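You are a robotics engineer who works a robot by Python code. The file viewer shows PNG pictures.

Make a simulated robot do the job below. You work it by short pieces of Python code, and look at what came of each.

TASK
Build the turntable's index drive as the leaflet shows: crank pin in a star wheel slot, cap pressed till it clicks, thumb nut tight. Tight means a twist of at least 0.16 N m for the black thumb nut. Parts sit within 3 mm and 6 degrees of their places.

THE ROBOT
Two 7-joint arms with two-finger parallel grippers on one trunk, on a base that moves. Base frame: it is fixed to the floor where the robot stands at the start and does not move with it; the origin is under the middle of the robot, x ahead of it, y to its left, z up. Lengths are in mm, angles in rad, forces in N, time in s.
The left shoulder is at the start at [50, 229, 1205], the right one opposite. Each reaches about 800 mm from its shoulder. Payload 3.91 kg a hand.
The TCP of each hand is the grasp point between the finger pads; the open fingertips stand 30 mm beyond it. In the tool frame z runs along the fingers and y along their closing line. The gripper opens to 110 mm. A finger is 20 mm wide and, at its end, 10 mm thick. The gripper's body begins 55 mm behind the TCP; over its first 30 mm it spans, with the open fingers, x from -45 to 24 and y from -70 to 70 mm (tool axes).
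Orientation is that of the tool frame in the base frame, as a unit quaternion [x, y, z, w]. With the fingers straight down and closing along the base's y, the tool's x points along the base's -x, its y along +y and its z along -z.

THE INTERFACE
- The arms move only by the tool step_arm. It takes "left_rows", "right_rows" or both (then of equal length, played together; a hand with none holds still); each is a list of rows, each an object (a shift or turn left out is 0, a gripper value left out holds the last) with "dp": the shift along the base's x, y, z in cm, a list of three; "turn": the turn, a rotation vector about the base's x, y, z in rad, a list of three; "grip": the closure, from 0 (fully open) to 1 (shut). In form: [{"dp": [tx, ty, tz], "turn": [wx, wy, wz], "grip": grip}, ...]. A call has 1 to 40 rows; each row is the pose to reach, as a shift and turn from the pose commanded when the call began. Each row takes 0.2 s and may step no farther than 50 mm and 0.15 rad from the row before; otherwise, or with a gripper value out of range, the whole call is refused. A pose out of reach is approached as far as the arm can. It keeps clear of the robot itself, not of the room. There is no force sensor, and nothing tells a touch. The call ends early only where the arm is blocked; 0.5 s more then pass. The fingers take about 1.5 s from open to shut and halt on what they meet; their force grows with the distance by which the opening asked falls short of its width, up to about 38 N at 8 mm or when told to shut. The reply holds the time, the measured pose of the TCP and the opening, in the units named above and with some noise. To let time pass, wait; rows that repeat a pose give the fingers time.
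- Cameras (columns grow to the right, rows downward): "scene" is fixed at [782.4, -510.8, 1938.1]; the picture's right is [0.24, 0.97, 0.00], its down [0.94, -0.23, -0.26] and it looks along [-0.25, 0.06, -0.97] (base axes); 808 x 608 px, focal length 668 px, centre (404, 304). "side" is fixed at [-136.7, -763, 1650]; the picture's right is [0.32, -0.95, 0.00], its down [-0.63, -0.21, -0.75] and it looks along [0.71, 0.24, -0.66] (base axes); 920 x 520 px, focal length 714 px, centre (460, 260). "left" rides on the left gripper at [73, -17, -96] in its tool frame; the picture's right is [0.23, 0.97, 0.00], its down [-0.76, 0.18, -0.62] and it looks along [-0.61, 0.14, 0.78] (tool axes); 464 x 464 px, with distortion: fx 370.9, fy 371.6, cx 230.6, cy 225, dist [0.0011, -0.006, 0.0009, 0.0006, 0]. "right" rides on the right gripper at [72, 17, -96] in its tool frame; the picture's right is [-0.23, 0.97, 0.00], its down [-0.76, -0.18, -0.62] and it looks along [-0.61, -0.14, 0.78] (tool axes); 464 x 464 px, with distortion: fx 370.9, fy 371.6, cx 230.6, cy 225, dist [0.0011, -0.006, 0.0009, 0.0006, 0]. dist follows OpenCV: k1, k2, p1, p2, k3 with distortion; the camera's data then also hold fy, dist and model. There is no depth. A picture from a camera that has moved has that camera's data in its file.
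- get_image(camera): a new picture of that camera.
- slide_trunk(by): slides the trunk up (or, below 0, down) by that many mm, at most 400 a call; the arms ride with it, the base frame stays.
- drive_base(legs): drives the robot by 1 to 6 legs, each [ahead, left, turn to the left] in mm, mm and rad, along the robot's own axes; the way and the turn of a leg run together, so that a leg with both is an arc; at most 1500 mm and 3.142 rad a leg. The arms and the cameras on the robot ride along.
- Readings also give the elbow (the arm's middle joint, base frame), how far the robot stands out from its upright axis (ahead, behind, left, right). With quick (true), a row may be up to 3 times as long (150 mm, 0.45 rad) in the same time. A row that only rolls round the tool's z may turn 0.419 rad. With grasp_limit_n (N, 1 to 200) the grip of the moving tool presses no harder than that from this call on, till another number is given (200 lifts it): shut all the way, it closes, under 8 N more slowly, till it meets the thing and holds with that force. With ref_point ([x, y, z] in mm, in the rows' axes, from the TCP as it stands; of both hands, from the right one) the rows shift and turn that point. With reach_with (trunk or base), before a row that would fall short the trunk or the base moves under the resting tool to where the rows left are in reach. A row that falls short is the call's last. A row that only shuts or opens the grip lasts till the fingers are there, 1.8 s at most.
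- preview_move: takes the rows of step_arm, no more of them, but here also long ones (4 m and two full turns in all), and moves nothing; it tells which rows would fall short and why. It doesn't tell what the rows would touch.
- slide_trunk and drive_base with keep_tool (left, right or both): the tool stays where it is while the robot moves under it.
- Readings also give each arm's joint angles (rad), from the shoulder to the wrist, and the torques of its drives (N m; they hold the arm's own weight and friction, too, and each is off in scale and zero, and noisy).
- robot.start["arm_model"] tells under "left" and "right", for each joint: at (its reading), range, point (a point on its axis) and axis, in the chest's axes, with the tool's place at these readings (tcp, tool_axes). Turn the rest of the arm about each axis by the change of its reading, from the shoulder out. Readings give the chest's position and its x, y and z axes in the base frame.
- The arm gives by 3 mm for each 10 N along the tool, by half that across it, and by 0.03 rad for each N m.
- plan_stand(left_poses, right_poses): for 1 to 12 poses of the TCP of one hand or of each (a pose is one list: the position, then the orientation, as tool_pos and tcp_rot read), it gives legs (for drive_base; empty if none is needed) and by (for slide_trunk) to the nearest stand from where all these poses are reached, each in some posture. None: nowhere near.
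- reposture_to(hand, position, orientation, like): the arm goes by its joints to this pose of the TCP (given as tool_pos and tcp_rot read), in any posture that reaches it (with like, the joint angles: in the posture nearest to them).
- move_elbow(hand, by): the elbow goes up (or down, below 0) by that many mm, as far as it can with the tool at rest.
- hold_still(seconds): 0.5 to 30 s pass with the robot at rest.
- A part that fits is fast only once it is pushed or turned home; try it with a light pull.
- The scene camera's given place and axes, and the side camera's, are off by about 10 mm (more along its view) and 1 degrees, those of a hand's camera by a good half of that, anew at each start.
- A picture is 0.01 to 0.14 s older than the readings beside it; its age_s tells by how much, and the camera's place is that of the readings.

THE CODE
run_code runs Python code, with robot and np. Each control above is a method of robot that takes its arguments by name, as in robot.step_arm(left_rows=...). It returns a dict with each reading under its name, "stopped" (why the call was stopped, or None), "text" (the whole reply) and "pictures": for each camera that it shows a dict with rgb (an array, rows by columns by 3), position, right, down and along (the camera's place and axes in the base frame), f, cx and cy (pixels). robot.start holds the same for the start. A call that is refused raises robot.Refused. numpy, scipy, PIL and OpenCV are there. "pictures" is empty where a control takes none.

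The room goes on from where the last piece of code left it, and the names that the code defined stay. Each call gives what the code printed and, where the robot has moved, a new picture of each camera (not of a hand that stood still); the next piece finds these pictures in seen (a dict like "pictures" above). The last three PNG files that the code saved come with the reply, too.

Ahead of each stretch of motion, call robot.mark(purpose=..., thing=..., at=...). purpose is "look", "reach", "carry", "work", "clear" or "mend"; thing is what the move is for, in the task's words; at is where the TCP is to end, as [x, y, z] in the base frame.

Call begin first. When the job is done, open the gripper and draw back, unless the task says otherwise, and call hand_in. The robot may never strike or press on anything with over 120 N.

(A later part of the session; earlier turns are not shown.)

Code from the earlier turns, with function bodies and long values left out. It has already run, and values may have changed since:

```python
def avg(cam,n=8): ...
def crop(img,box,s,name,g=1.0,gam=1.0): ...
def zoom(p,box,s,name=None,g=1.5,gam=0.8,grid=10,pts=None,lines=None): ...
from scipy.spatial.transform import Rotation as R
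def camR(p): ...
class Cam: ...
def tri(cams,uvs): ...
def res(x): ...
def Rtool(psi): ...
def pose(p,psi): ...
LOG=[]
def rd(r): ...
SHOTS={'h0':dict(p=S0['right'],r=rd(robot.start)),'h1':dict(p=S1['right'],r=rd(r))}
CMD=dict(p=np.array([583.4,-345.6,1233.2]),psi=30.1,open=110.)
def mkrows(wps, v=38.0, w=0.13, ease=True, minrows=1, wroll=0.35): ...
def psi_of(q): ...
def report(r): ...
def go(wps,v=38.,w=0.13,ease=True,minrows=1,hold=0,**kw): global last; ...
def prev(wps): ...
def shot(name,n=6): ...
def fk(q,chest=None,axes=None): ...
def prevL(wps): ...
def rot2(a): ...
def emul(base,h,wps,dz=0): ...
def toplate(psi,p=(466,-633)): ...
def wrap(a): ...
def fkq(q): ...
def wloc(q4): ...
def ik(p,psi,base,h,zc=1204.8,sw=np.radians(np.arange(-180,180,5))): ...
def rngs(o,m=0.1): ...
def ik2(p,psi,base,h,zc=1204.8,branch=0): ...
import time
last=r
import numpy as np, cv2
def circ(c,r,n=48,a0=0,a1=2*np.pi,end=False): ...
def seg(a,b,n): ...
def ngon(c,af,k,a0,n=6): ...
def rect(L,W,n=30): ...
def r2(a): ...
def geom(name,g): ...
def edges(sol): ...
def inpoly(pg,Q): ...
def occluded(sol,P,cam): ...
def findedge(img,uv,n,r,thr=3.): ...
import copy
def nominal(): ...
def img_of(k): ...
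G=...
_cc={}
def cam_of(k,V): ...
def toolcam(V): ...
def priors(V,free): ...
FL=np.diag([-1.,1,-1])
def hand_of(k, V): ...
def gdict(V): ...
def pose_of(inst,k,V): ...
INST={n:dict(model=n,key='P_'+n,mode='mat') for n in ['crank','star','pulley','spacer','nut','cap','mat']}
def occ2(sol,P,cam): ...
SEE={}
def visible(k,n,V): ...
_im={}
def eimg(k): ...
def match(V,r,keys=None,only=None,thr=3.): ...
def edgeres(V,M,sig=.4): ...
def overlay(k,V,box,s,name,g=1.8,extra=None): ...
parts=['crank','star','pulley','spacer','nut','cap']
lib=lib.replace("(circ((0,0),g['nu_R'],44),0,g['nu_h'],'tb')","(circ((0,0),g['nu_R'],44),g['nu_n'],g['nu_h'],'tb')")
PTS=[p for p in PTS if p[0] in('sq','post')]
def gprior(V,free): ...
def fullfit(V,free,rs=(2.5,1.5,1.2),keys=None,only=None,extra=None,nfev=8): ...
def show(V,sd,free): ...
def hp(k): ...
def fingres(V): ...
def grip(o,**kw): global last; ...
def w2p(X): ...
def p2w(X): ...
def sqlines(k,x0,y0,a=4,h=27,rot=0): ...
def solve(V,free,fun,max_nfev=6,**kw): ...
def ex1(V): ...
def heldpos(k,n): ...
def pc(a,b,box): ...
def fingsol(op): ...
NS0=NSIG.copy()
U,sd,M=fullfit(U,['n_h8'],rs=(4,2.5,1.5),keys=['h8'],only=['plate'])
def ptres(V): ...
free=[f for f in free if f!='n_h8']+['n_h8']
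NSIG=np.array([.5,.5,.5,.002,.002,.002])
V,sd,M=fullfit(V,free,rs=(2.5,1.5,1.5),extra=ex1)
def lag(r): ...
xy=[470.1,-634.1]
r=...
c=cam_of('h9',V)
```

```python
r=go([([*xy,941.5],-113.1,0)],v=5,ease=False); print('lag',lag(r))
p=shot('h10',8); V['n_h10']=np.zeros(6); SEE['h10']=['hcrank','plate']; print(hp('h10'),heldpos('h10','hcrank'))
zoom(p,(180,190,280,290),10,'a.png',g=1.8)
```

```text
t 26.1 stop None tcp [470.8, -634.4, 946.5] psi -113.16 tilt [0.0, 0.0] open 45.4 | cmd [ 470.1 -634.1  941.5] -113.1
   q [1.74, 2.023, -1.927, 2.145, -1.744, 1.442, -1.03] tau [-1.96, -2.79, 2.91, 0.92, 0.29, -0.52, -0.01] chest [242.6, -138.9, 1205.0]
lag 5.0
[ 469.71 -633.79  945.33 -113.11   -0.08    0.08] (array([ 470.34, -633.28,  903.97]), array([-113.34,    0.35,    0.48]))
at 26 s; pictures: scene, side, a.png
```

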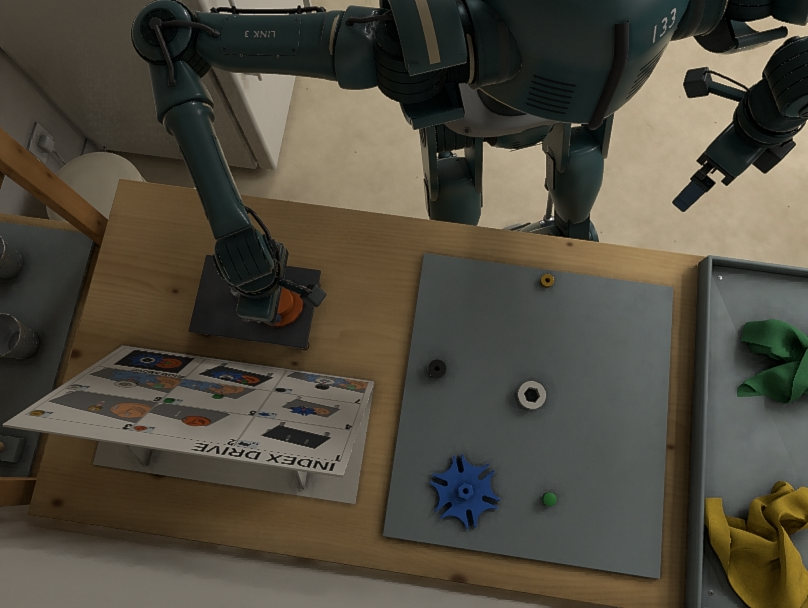

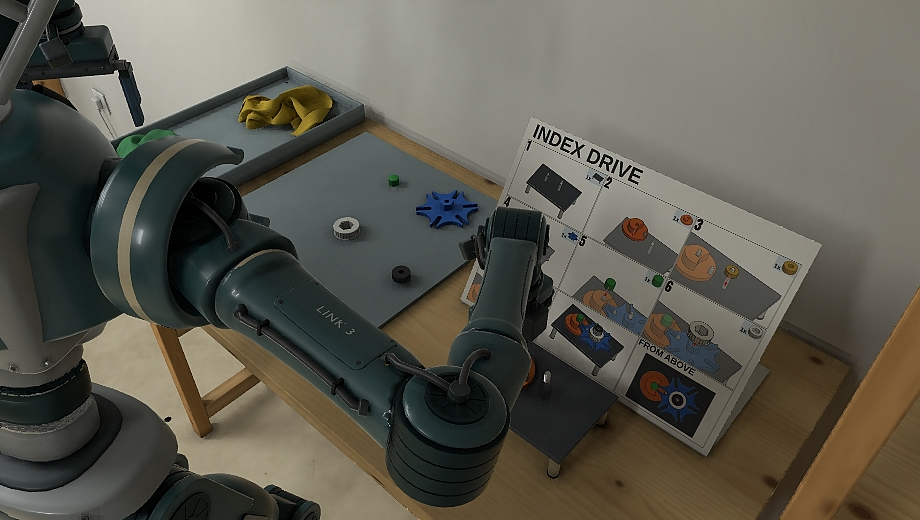

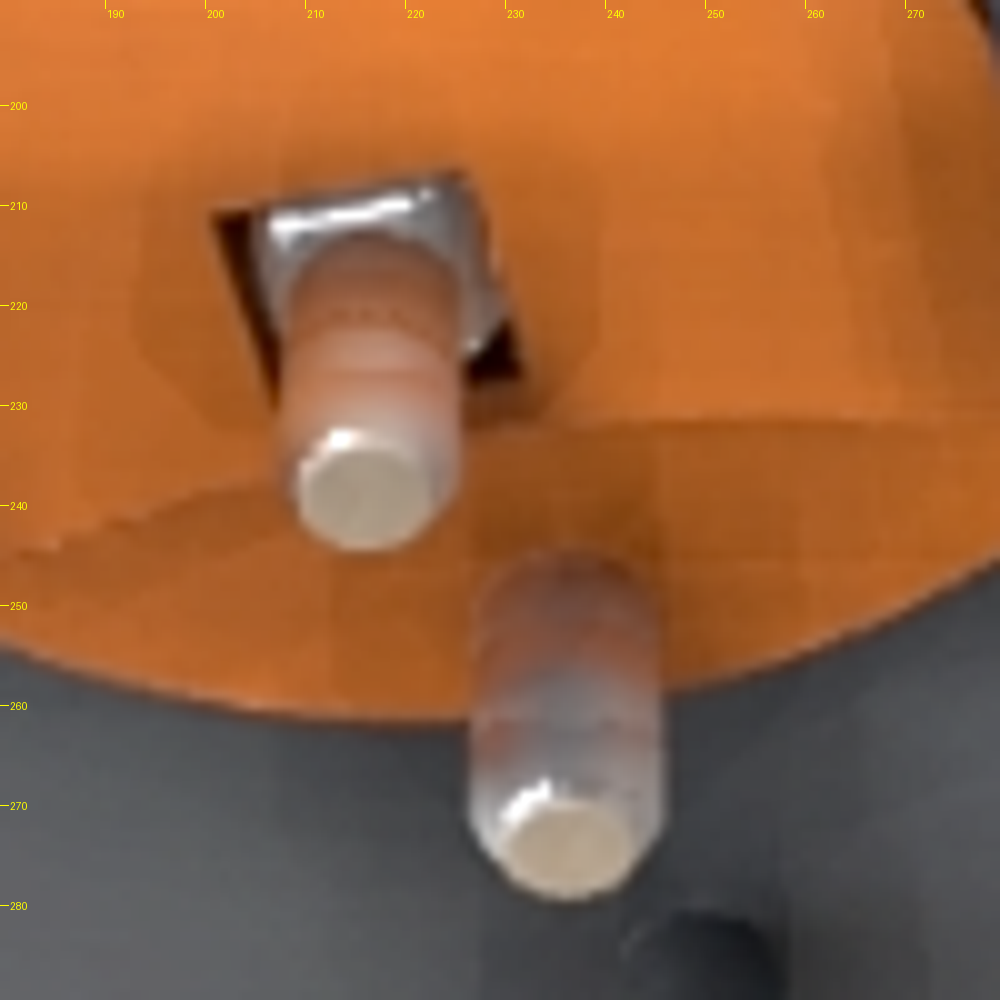

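```python
V['W_crank']=np.r_[heldpos('h9','hcrank')[0],np.radians(-113.4)]; INST['wcrank']=dict(model='crank',key='W_crank',mode='world')
SHOTS.pop('h10'); SEE.pop('h10'); V.pop('n_h10')
robot.mark(purpose='clear',thing='crank',at=[470,-634,985])
go([([*xy,946],-113.1,58)],minrows=2,hold=1)
wps=[([*xy,985],-113.1,58),([520,-540,995],-108,50),([572,-400,985],-98,45),([560,-275,965],-90,42),([537.7,-198.9,935],-88,40)]
rows,e=mkrows(wps+[([537.7,-198.9,891],-88,36)]); t=robot.preview_move(right_rows=rows)['text']; print(len(rows),t)
if 'every row' in t and last['right_opening']>54:
    robot.mark(purpose='reach',thing='spacer',at=[537.7,-198.9,891])
    go(wps); p=shot('h11',8); V['n_h11']=np.zeros(6); SEE['h11']=['spacer','nut']; print(hp('h11')); overlay('h11',V,(60,40,400,380),4,'a.png')
```

```text
t 26.8 stop None tcp [470.5, -634.0, 946.2] psi -113.16 tilt [0.0, 0.0] open 57.4 | cmd [ 470.1 -634.1  946. ] -113.1
   q [1.737, 2.025, -1.923, 2.15, -1.744, 1.443, -1.028] tau [0.91, -2.04, 6.45, 1.86, -0.05, -0.08, 0.04] chest [244.1, -139.7, 1203.8]
17 every row is in reach
t 30.3 stop None tcp [536.9, -198.3, 935.5] psi -87.89 tilt [-0.0014, 0.0014] open 40.1 | cmd [ 537.7 -198.9  935. ] -88.0
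   q [1.571, 0.447, -1.857, 2.217, -1.744, 1.342, 0.175] tau [15.14, -0.25, 6.13, 1.78, -0.01, -0.14, -0.05] chest [244.3, -140.3, 1201.2]
[ 538.44 -200.43  935.13  -87.94    0.02   -0.03]
at 30 s; pictures: scene, right, side, a.png
```

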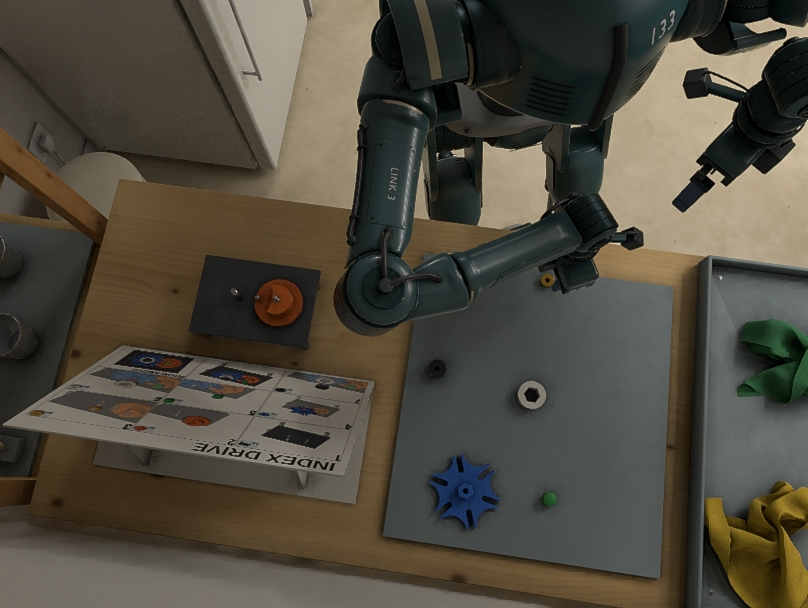

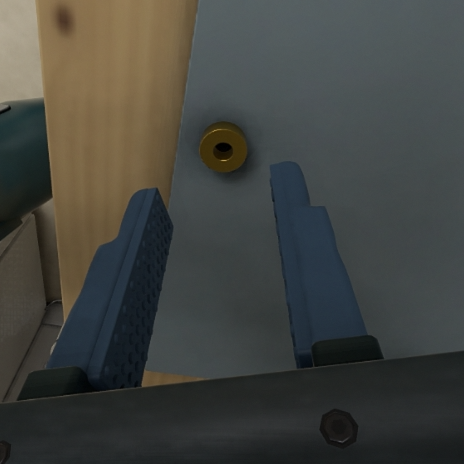

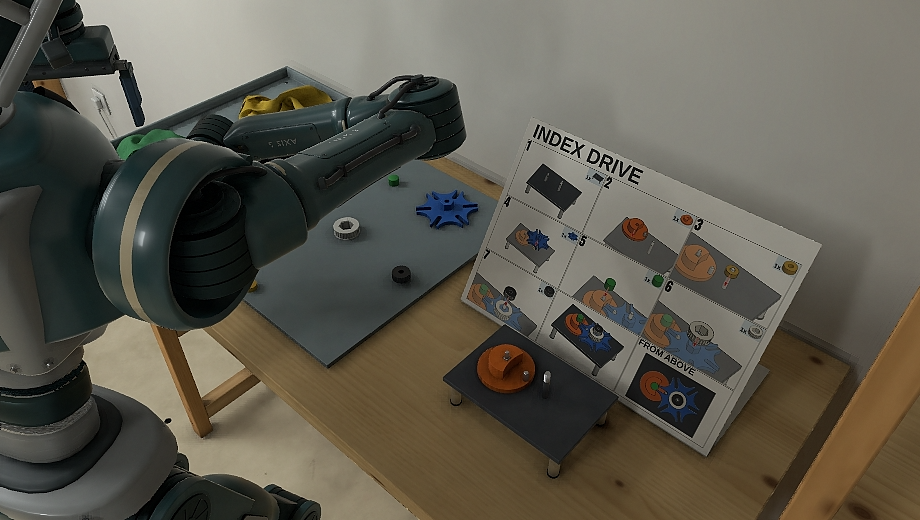

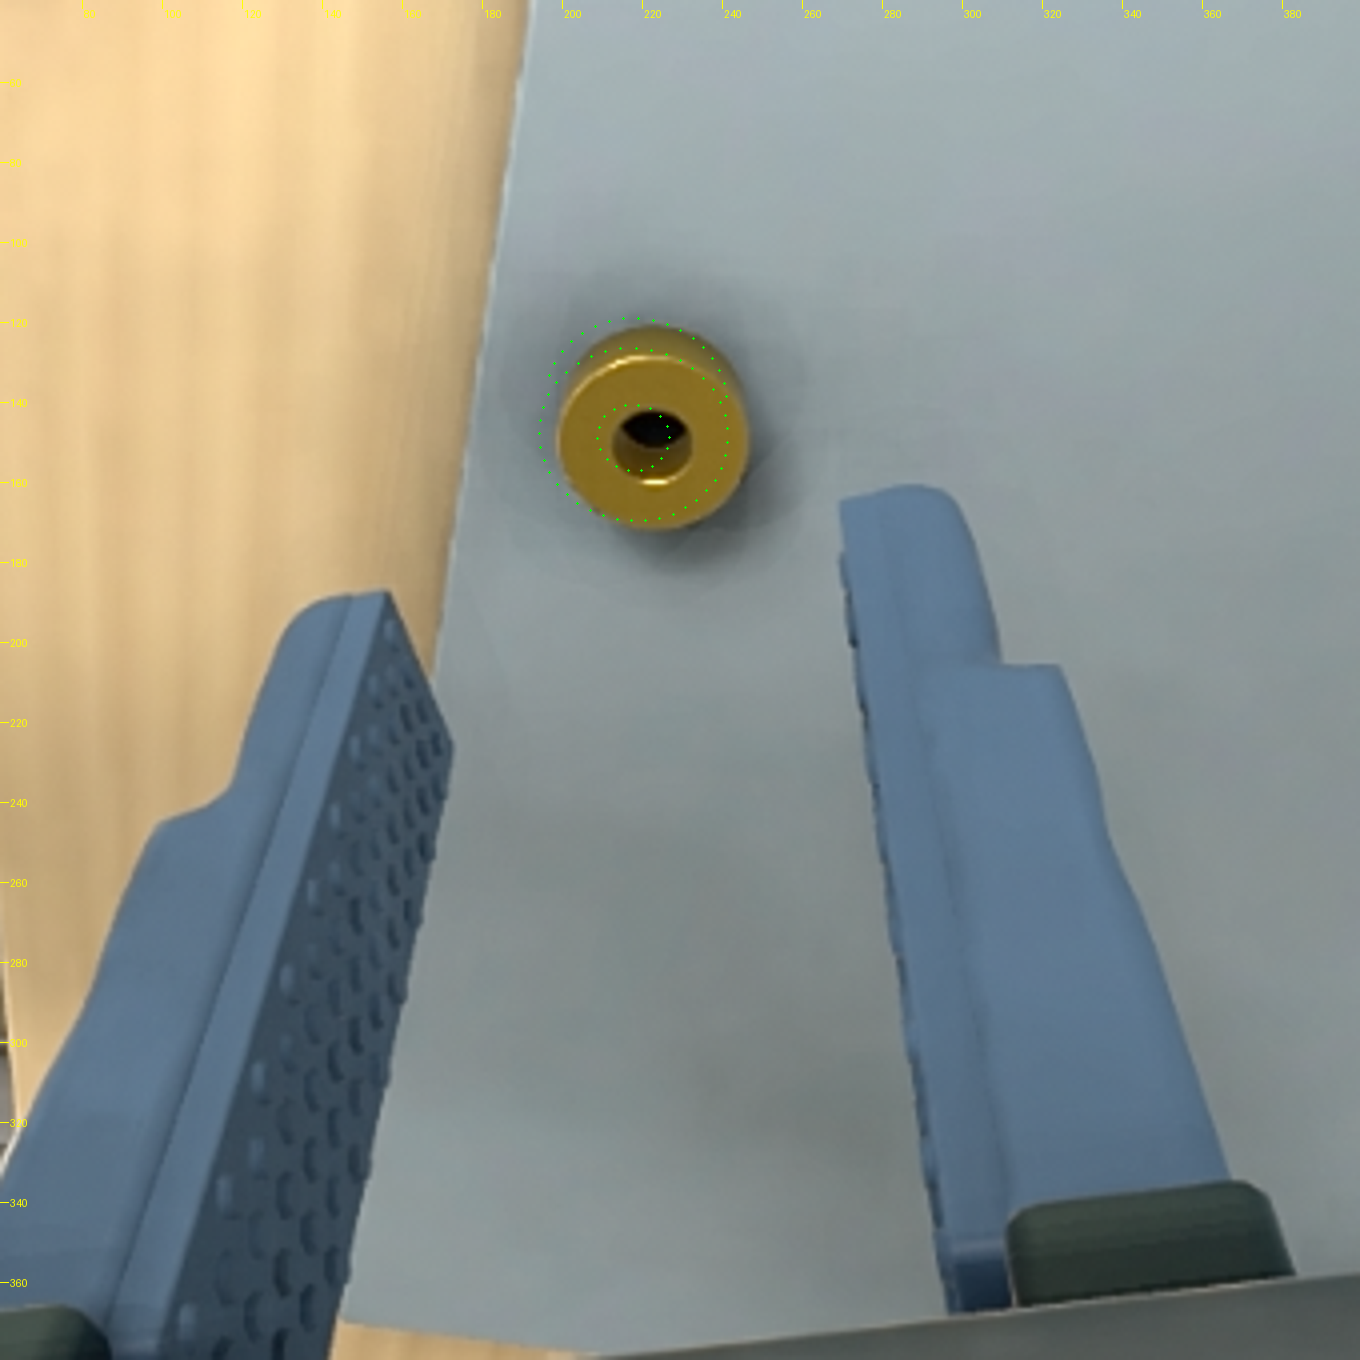

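```python
def locate(k,only,rs=(7,4,2,1.2),sig=(2,2,2,.002,.002,.002),zsig=.6):
    # fit the hand's pose in picture k against known things
    global V,NSIG
    NS=NSIG; NSIG=np.array(sig,float); z0=np.mean([hand_of(k,dict(V,**{'n_'+k:np.zeros(6)}))[1][2],SHOTS[k]['r']['right_tool_pos'][2]])
    V,sd,M=fullfit(V,['n_'+k],rs=rs,keys=[k],only=only,extra=lambda V:np.array([(hand_of(k,V)[1][2]-z0)/zsig])); NSIG=NS
    h=hp(k); print(k,'hand',h,'minus cmd',h[:3]-SHOTS[k]['cmd']['p'],round(h[3]-SHOTS[k]['cmd']['psi'],2)); return h
SEE['h11']=['spacer']; h=locate('h11',['spacer'])
tgt=np.r_[V['P_spacer'][:2],891.0]-(h[:3]-CMD['p']); print(tgt)
assert np.linalg.norm(tgt[:2]-CMD['p'][:2])<5
r=go([([tgt[0],tgt[1],915],-88,36),(tgt,-88,34)],v=16)
if lag(r)<3: grip(0)
p=shot('h12',8); V['n_h12']=np.zeros(6); SEE['h12']=['spacer']; print(hp('h12')); overlay('h12',V,(130,120,310,280),7,'a.png')
```

```text
edges 70 rms 0.79 cost 23.6
h11 hand [ 536.18 -199.74  933.95  -87.94    0.07   -0.01] minus cmd [-1.52 -0.84 -1.05] 0.06
[ 538.8  -198.1   892.05]
t 31.6 stop None tcp [540.0, -198.2, 891.4] psi -87.89 tilt [-0.0028, -0.0001] open 34.5 | cmd [ 538.8  -198.1   892.05] -88.0
   q [1.485, 0.421, -1.943, 2.149, -1.864, 1.278, 0.171] tau [15.07, -1.11, 5.98, 2.27, -0.05, -0.11, 0.03] chest [244.5, -140.3, 1205.9]
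t 32.4 stop None tcp [540.0, -198.1, 891.4] psi -87.89 tilt [-0.0028, -0.0001] open 20.7 | cmd [ 538.8  -198.1   892.05] -88.0
   q [1.485, 0.421, -1.943, 2.149, -1.864, 1.278, 0.171] tau [15.26, -0.67, 6.07, 2.27, -0.02, -0.04, 0.01] chest [244.5, -140.3, 1205.9]
[ 539.75 -197.8   892.6   -87.99   -0.09   -0.1 ]
at 32 s; pictures: scene, right, side, a.png
```

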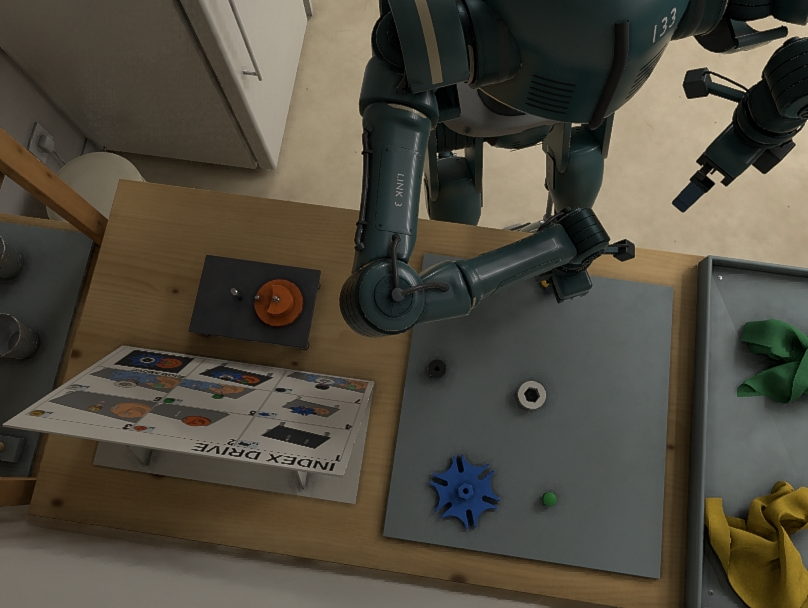

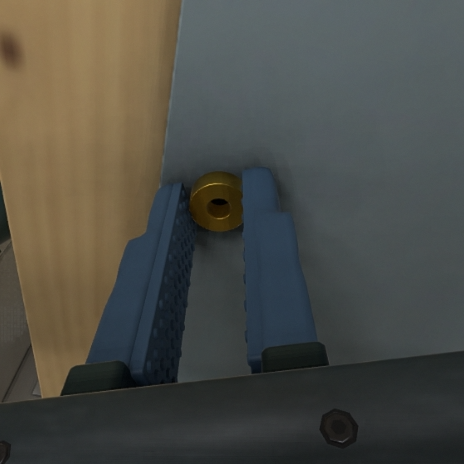

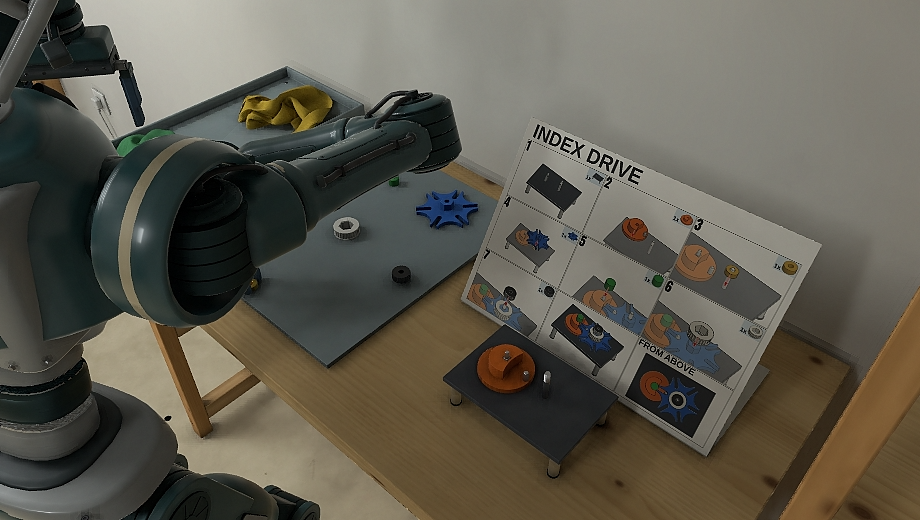

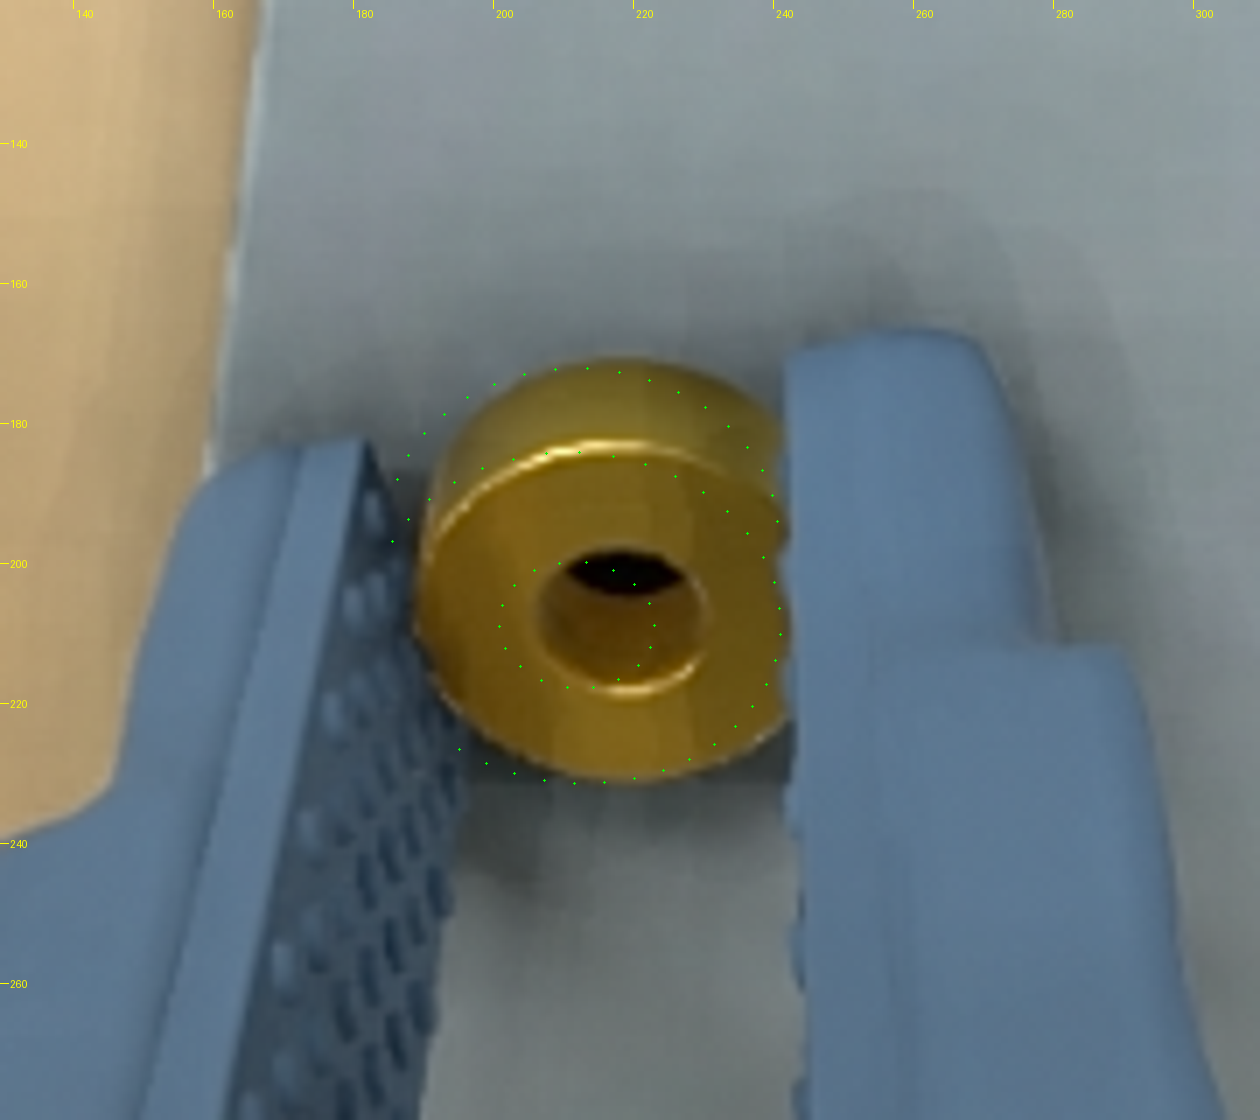

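```python
px,py=V['X_post'][:2]
wps=[([CMD['p'][0]+2,-205,925],-89,0),([562,-280,970],-93,0),([572,-400,995],-100,0),([520,-545,1000],-109,0),([462,-655,998],-113.3,0),([px+.5,py-.3,991],-113.3,0)]
rows,e=mkrows(wps+[([px,py,936],-113.3,0)]); t=robot.preview_move(right_rows=rows)['text']; print(len(rows),t)
if 'every row' in t:
    robot.mark(purpose='carry',thing='spacer',at=[px,py,936])
    go(wps); p=shot('h13',10); V['n_h13']=np.zeros(6)
    V['H_spacer']=np.array([0,0,-32.5,0.]); INST['hspacer']=dict(model='spacer',key='H_spacer',mode='tool'); SEE['h13']=['hspacer','plate','wcrank']; SEE['h12']=['hspacer']
    c=cam_of('h13',V); overlay('h13',V,(0,0,464,420),3,'a.png',extra=[c.proj(V['X_sq']),c.proj(V['X_post']),c.proj(np.r_[V['X_post'][:2],904])])
```

```text
18 every row is in reach
t 36.3 stop None tcp [442.7, -690.7, 990.1] psi -113.41 tilt [0.0, 0.0] open 20.7 | cmd [ 444.71 -691.98  991.  ] -113.3
   q [1.785, 2.128, -1.756, 2.032, -1.672, 1.618, -1.26] tau [-0.63, -3.15, 7.01, 1.19, 0.0, -0.09, 0.05] chest [244.7, -140.4, 1202.8]
at 36 s; pictures: scene, right, side, a.png
```

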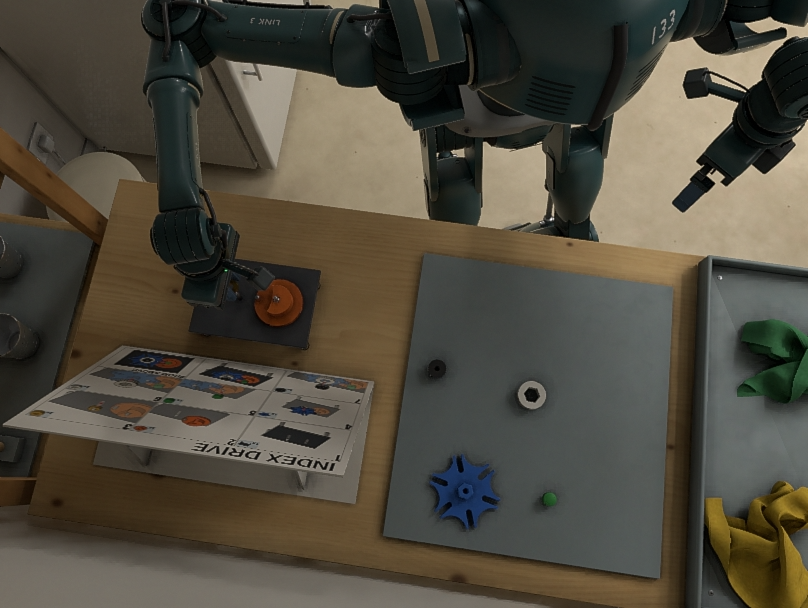

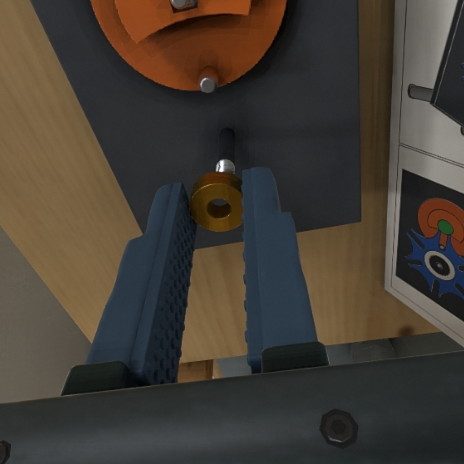

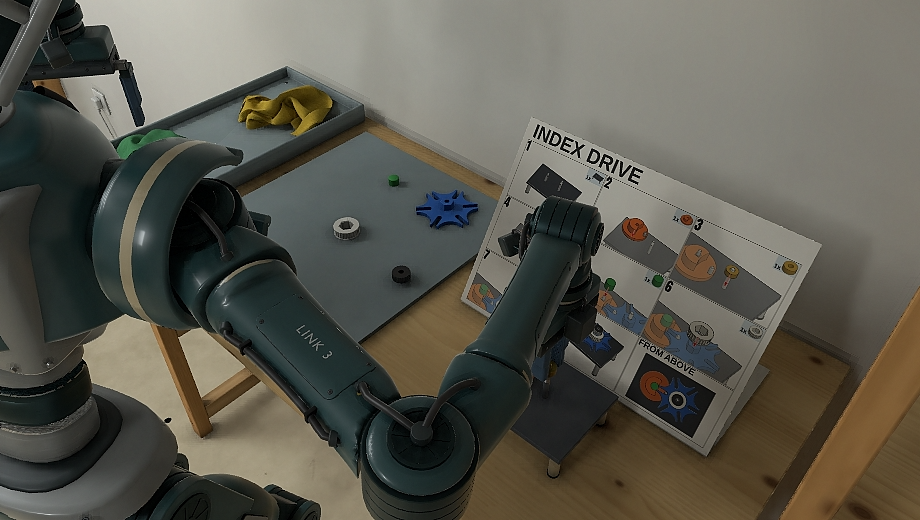

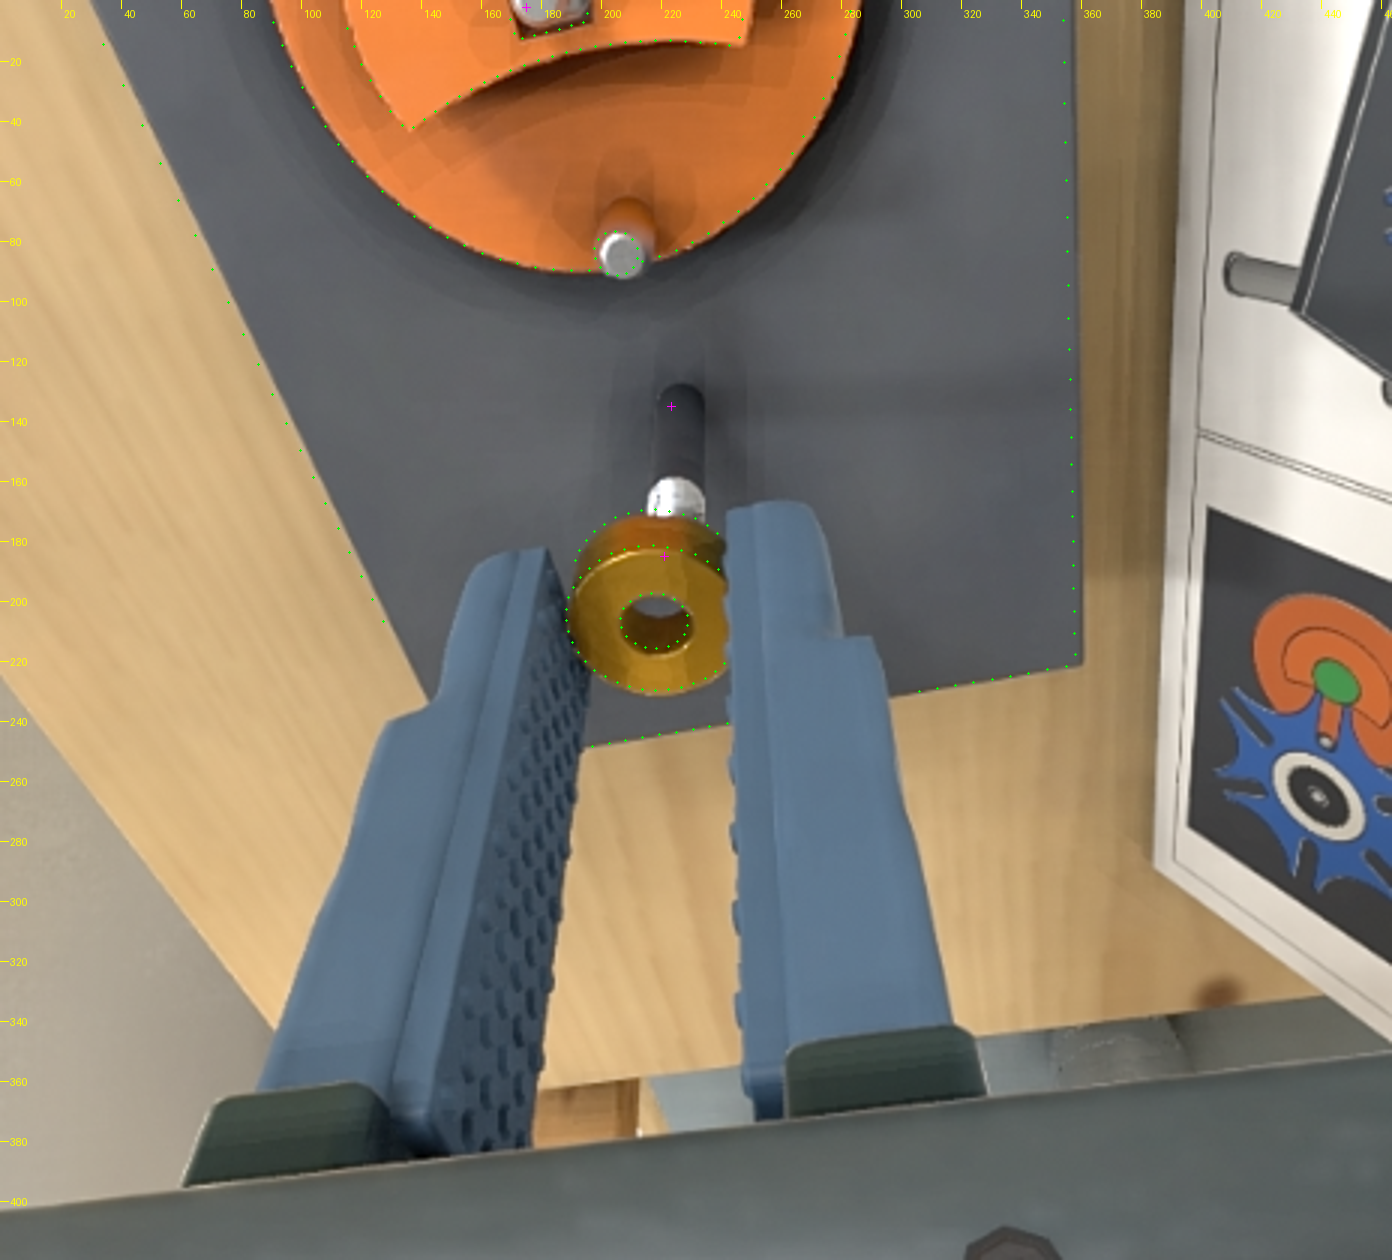

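```python
lib=lib.replace("    if name=='mat':","""    if name=='posts':
        a=(g['po_sx'],g['po_y']); b=(g['po_px'],g['po_y']); z=g['pl_c']
        return [(circ(b,g['po_r0'],20),z,g['po_zt'],'b'),(circ(b,g['po_r'],20),g['po_zt'],g['po_H']-1.3,'b'),(circ(b,g['po_rt'],20),g['po_H']-1.3,g['po_H'],'t'),
                (circ(a,3.,12),z+25,g['po_sH']-1.,''),(circ(a,g['po_srt'],18),g['po_sH']-1.,g['po_sH'],'t')]
    if name=='mat':"""); exec(lib)
for k,v in dict(po_sx=-39.7,po_px=23.7,po_y=0.,po_r0=3.9,po_r=4.,po_zt=33.,po_H=48.4,po_rt=3.,po_sH=37.6,po_srt=2.3).items(): G[k]=v; V[k]=np.array([v])
INST['posts']=dict(model='posts',key='P_plate',mode='world')
NSIG=np.array([.8,.8,.8,.002,.002,.002])
h=locate('h13',['plate'],rs=(5,3,1.5)); V,sd,M=fullfit(V,['H_spacer'],rs=(3,1.5),keys=['h13'],only=['hspacer'],extra=lambda V:V['H_spacer'][3:]/.01); show(V,sd,['H_spacer'])
h=locate('h9',['plate'],rs=(4,2,1.5))
for k in ['h7','h8','h9','h13']: SEE[k]=SEE[k]+['posts']
overlay('h13',V,(190,115,260,235),11,'a.png'); overlay('h9',V,(190,195,275,380),7,'b.png'); overlay('h8',V,(222,250,272,305),14,'c.png')
```

```text
edges 59 rms 0.3 cost 7.5
h13 hand [ 442.47 -690.29  990.02 -113.4     0.08    0.12] minus cmd [-2.24  1.69 -0.98] -0.1
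edges 64 rms 1.17 cost 35.3
H_spacer [ -0.22   0.35 -31.12  -0.  ] +- [0.18 0.08 0.28 0.57]

edges 125 rms 0.48 cost 16.2
h9 hand [ 469.37 -633.67  945.51 -113.19    0.09    0.01] minus cmd [-0.73  0.43 -0.49] -0.09
at 36 s; pictures: a.png, b.png, c.png
```

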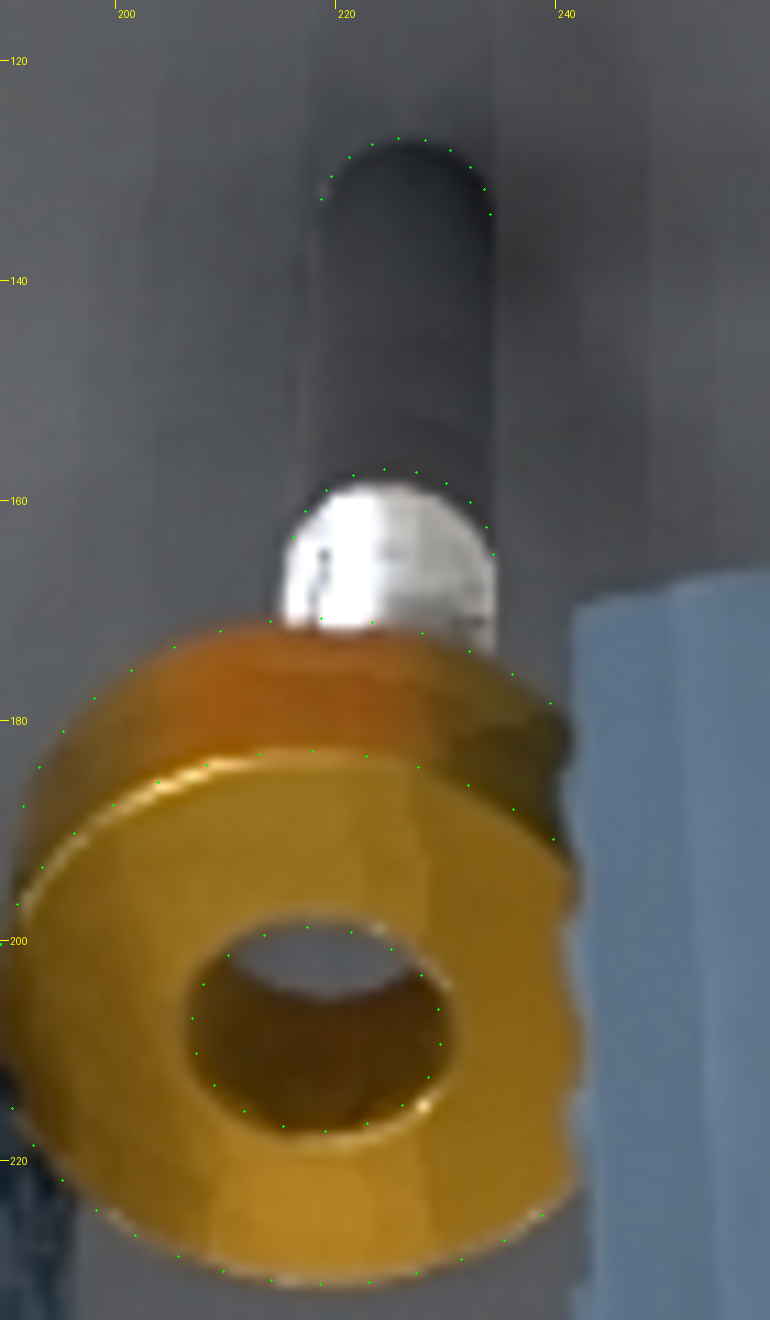

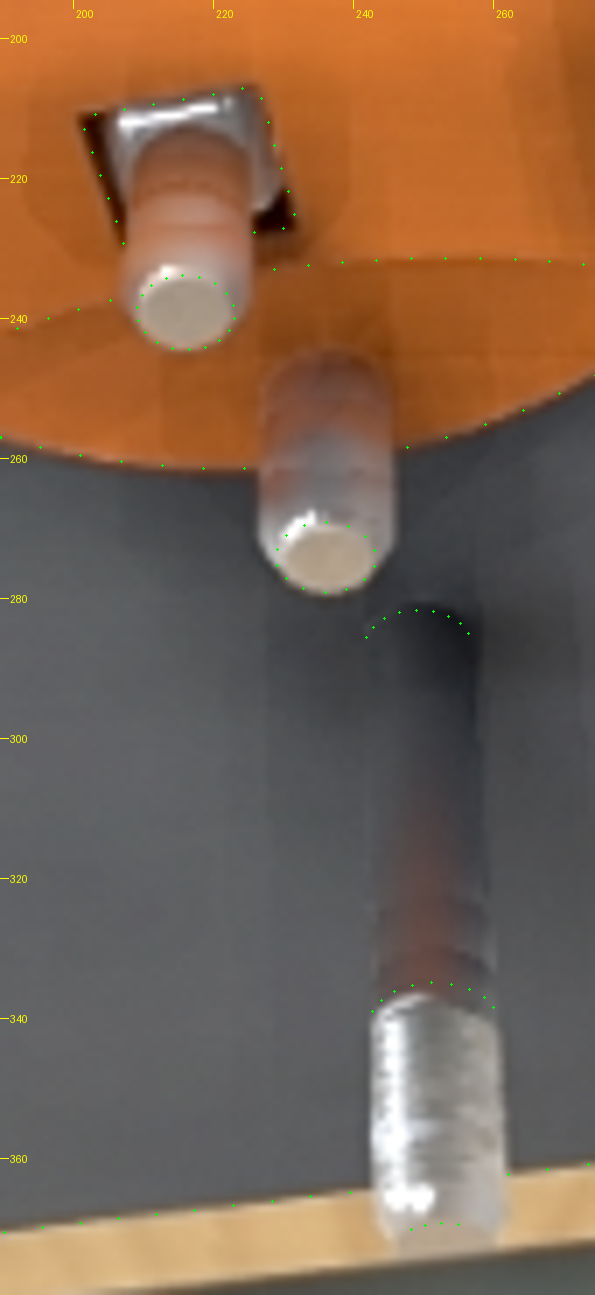

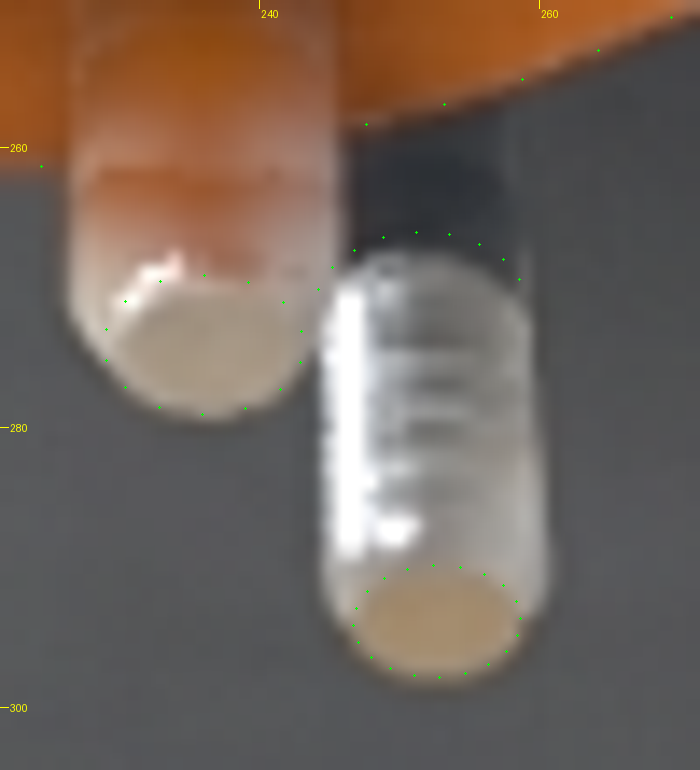

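```python
for k,v in dict(po_zt=34.).items(): V[k][0]=v; G[k]=v
PTS=[p for p in PTS if p[1] in('h2',)]
def ptres(V): return np.zeros(0)
def pose_prior(V,free):
    r=[]
    for f in free:
        if f[:2]=='n_':
            k=f[2:]; Rh,th=hand_of(k,V); rr=SHOTS[k]['r']
            r+=[(th-rr['right_tool_pos'])/.8,(R.from_matrix(Rh@FL)*R.from_quat(rr['right_tcp_rot']).inv()).as_rotvec()/.0025]
    return np.concatenate(r) if r else np.zeros(0)
NT,NR=nominal(); print(NT)
SEE['h11']=['spacer']; V['W_crank']=V['W_crank'].copy()
def ex2(V): return np.r_[pose_prior(V,free),V['H_spacer'][3]/.01,(V['H_spacer'][2]+hand_of('h12',V)[1][2]-V['matz'][0])/.2]
free=['scene','side','mount','fing','matz','P_crank2','H_crank','H_spacer','W_crank']+['n_'+k for k in SHOTS]+['P_'+n for n in parts+['plate']]+['pl_L','pl_W','pl_t','pl_c','cr_R','cr_Rh','cr_H','cr_h','cr_ph','cr_a','cr_Rc','sp_R','sp_h','sp_hr']+[k for k in G if k[:3]=='po_']
t0=time.time(); V,sd,M=fullfit(V,free,rs=(2,1.5),extra=ex2); print(time.time()-t0); show(V,sd,free)
def post_w(): return p2w([V['po_px'][0],V['po_y'][0],V['po_H'][0]])
def sq_w(): return p2w([V['po_sx'][0],V['po_y'][0],V['po_sH'][0]])
print(post_w(),sq_w(),heldpos('h13','hspacer')[0]-post_w(),hp('h13'))
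for k in SHOTS: print(k,hp(k)[:3]-SHOTS[k]['r']['right_tool_pos'],(hp(k)[:3]-SHOTS[k]['cmd']['p']) if 'cmd' in SHOTS[k] else '')
```

```text
[ 73.13  17.05 -95.75]
edges 5866 rms 0.63 cost 825.0
25.311143159866333
scene [11.02  2.87  5.47 -0.33 -0.31  1.39] +- [2.22 3.4  0.84 0.18 0.11 0.06]
side [ 3.38 -0.47  9.38 -0.23  0.27 -0.25] +- [1.29 1.05 1.02 0.05 0.07 0.05]
mount [ 5.55 -9.09  5.8   0.16 -0.27 -0.45] +- [0.16 0.24 0.58 0.04 0.06 0.05]
fing [ 9.69  0.87 29.96] +- [0.12 0.18 0.3 ]
matz [859.27] +- [0.62]
P_crank2 [ 640.27 -171.18  -16.48] +- [0.39 0.35 0.17]
H_crank [ -0.64   0.23 -41.51  -0.36   0.2    0.42] +- [0.29 0.12 0.56 0.11 0.07 0.06]
H_spacer [  0.7    0.07 -32.44   0.  ] +- [0.38 0.15 0.68 0.57]
W_crank [ 470.12 -633.6   904.61 -113.42] +- [0.32 0.35 0.63 0.13]
n_h0 [-0.38  0.12  0.37 -0.04 -0.    0.08] +- [0.51 0.4  0.44 0.04 0.05 0.04]
n_h1 [-0.    0.32 -0.19 -0.05 -0.01  0.05] +- [0.46 0.46 0.31 0.06 0.05 0.04]
n_h2 [0.21 0.43 1.12 0.01 0.06 0.07] +- [0.48 0.42 0.41 0.05 0.06 0.04]
n_h3 [-0.6   0.03  0.1  -0.02  0.02 -0.06] +- [0.31 0.31 0.28 0.05 0.05 0.05]
n_h4 [0.11 0.62 0.3  0.08 0.09 0.01] +- [0.38 0.35 0.38 0.08 0.08 0.09]
n_h5 [-0.76 -0.19 -0.41 -0.1   0.02  0.02] +- [0.39 0.35 0.31 0.06 0.07 0.08]
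n_h6 [ 0.26  0.16 -0.77 -0.05  0.02  0.04] +- [0.4  0.43 0.61 0.08 0.08 0.09]
n_h7 [ 0.54  0.05 -0.16  0.01 -0.06  0.01] +- [0.4  0.4  0.36 0.07 0.07 0.07]
n_h8 [-0.04 -0.66 -1.11  0.11  0.   -0.07] +- [0.34 0.32 0.28 0.05 0.06 0.05]
n_h9 [ 0.54  0.49 -0.46  0.1  -0.1  -0.03] +- [0.31 0.3  0.27 0.05 0.06 0.05]
n_h11 [-1.73 -0.42 -0.26  0.03 -0.04 -0.03] +- [0.43 0.38 0.5  0.09 0.09 0.09]
n_h12 [ 0.17 -0.28  0.81  0.03  0.01 -0.04] +- [0.58 0.53 0.49 0.09 0.09 0.09]
n_h13 [-0.42 -0.37  0.5  -0.15 -0.06 -0.01] +- [0.35 0.36 0.3  0.07 0.06 0.05]
P_crank [ 642.42 -217.56  -17.28] +- [0.33 0.33 0.17]
P_star [ 824.78 -427.14  174.52] +- [0.31 0.47 0.08]
P_pulley [ 712.18 -284.13   93.43] +- [0.31 0.37 0.56]
P_spacer [ 537.46 -199.24   -0.04] +- [0.35 0.3  5.73]
P_nut [ 632.59 -417.04    0.01] +- [0.27 0.32 5.73]
P_cap [ 870.1  -306.41    0.02] +- [0.38 0.52 5.73]
P_plate [ 454.21 -670.22  902.18 -113.52] +- [0.33 0.33 0.58 0.07]
pl_L=190.42 pl_W=129.77 pl_t=5.30 pl_c=0.78 cr_R=37.72 cr_Rh=23.20 cr_H=25.28 cr_h=7.56 cr_ph=21.77 cr_a=31.60 cr_Rc=56.12 sp_R=10.89 sp_h=8.07 sp_hr=4.42 po_sx=-39.66 po_px=24.07 po_y=-0.05 po_r0=3.81 po_r=3.99 po_zt=33.66 po_H=47.90 po_rt=3.13 po_sH=37.54 po_srt=2.28 
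[ 444.56 -692.27  950.08] [ 469.98 -633.84  939.72] [-1.39  1.21  7.84] [ 443.36 -690.37  990.35 -113.38   -0.02    0.04]
h0 [ 0.2  -0.11  0.08] 
h1 [-0.74 -0.55 -0.26] 
h2 [-0.32 -0.22  0.46] [-0.32 -0.22  0.46]
h3 [-0.39  0.78 -0.52] [-0.19 -0.52 -0.42]
h4 [ 0.48 -0.67 -0.6 ] [ 1.38  1.63 11.9 ]
h5 [0.05 0.47 0.02] [-0.05 -0.23  0.12]
h6 [ 0.79 -0.46  1.72] [ 0.39 -0.16  1.02]
h7 [-0.88  0.21 -0.2 ] [-0.28 -0.29  0.2 ]
h8 [-0.25  0.44  0.22] [-0.55  0.34 -0.28]
h9 [-0.81  0.63 -0.65] [-0.11  0.33 -0.15]
h11 [-0.14 -1.06 -0.48] [-0.94 -0.46  0.02]
h12 [-0.13  0.21  0.32] [ 1.07  0.22 -0.32]
h13 [0.66 0.33 0.25] [-1.35  1.61 -0.65]
at 36 s; pictures: none, as the robot has not moved
```

```python
def settle(s=0.5):
    global last
    last=robot.hold_still(seconds=s); LOG.append(rd(last)); report(last); return last
def locate(k,only,rs=(5,3,1.5),also=[],extra=None):
    global V
    fr=['n_'+k]+also
    V,sd,M=fullfit(V,fr,rs=rs,keys=[k],only=only,extra=lambda V:np.r_[pose_prior(V,fr),extra(V) if extra else []])
    h=hp(k); print(k,'hand',h,'minus cmd',h[:3]-SHOTS[k]['cmd']['p'],round(h[3]-SHOTS[k]['cmd']['psi'],2))
    if also: show(V,sd,also)
    return h
def look(k,see,n=8):
    shot(k,n); V['n_'+k]=np.zeros(6); SEE[k]=list(see); _cc.pop(k,None); _im.pop(k,None)
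settle(); look('h14',['hspacer','plate','wcrank','posts']); h=locate('h14',['plate','wcrank']); h=locate('h14',['plate','wcrank','posts'],rs=(1.5,))
off=heldpos('h14','hspacer')[0]-post_w(); print(off)
```

```text
t 36.8 stop None tcp [442.6, -690.7, 990.4] psi -113.41 tilt [0.0017, 0.0011] open 20.7 | cmd [ 444.71 -691.98  991.  ] -113.3
   q [1.785, 2.128, -1.754, 2.032, -1.67, 1.618, -1.26] tau [0.09, -3.71, 7.0, 1.15, 0.06, -0.04, 0.08] chest [244.7, -140.4, 1202.8]
edges 152 rms 0.65 cost 28.7
h14 hand [ 443.27 -690.48  990.51 -113.42   -0.02    0.04] minus cmd [-1.44  1.5  -0.49] -0.12
edges 179 rms 0.69 cost 35.9
h14 hand [ 443.28 -690.47  990.5  -113.42   -0.02    0.03] minus cmd [-1.43  1.51 -0.5 ] -0.12
[-1.48  1.1   7.99]
at 37 s; pictures: scene, side
```

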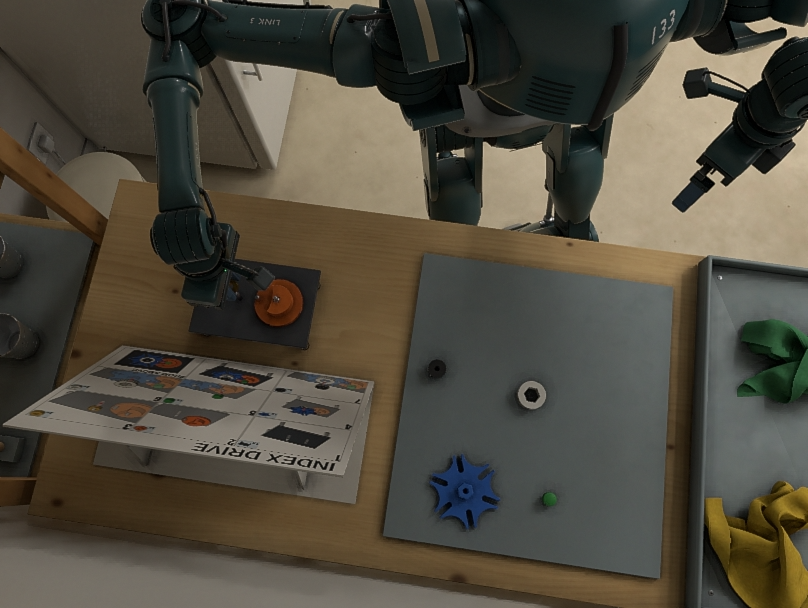

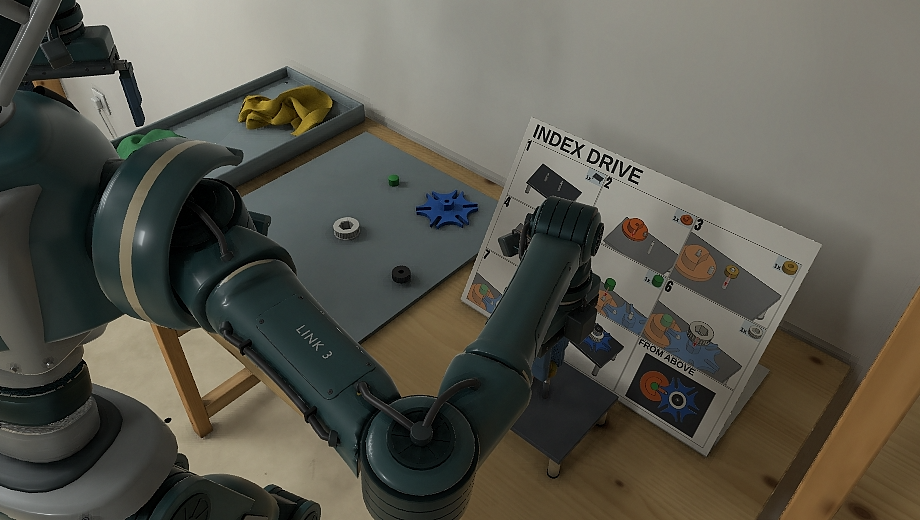

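```python
xy=[445.6,-692.5]
go([([*xy,984.8],-113.3,0)],v=4,ease=False)
look('h15',['hspacer','plate','wcrank','posts']); h=locate('h15',['plate','wcrank']); h=locate('h15',['plate','wcrank','posts'],rs=(1.5,))
off=heldpos('h15','hspacer')[0]-post_w(); print(off); overlay('h15',V,(180,115,260,245),9,'a.png')
```

```text
t 37.4 stop None tcp [445.2, -692.2, 984.9] psi -113.41 tilt [0.0017, 0.0011] open 20.7 | cmd [ 445.6 -692.5  984.8] -113.3
   q [1.78, 2.121, -1.773, 2.021, -1.677, 1.597, -1.262] tau [-0.2, -3.29, 6.92, 1.1, 0.04, -0.09, -0.03] chest [244.7, -140.4, 1202.8]
edges 155 rms 0.66 cost 31.2
h15 hand [ 445.22 -692.04  984.69 -113.41    0.01    0.06] minus cmd [-0.38  0.46 -0.11] -0.11
edges 182 rms 0.7 cost 38.5
h15 hand [ 445.27 -692.06  984.68 -113.41    0.01    0.03] minus cmd [-0.33  0.44 -0.12] -0.11
[ 0.52 -0.47  2.17]
at 37 s; pictures: scene, right, side, a.png
```

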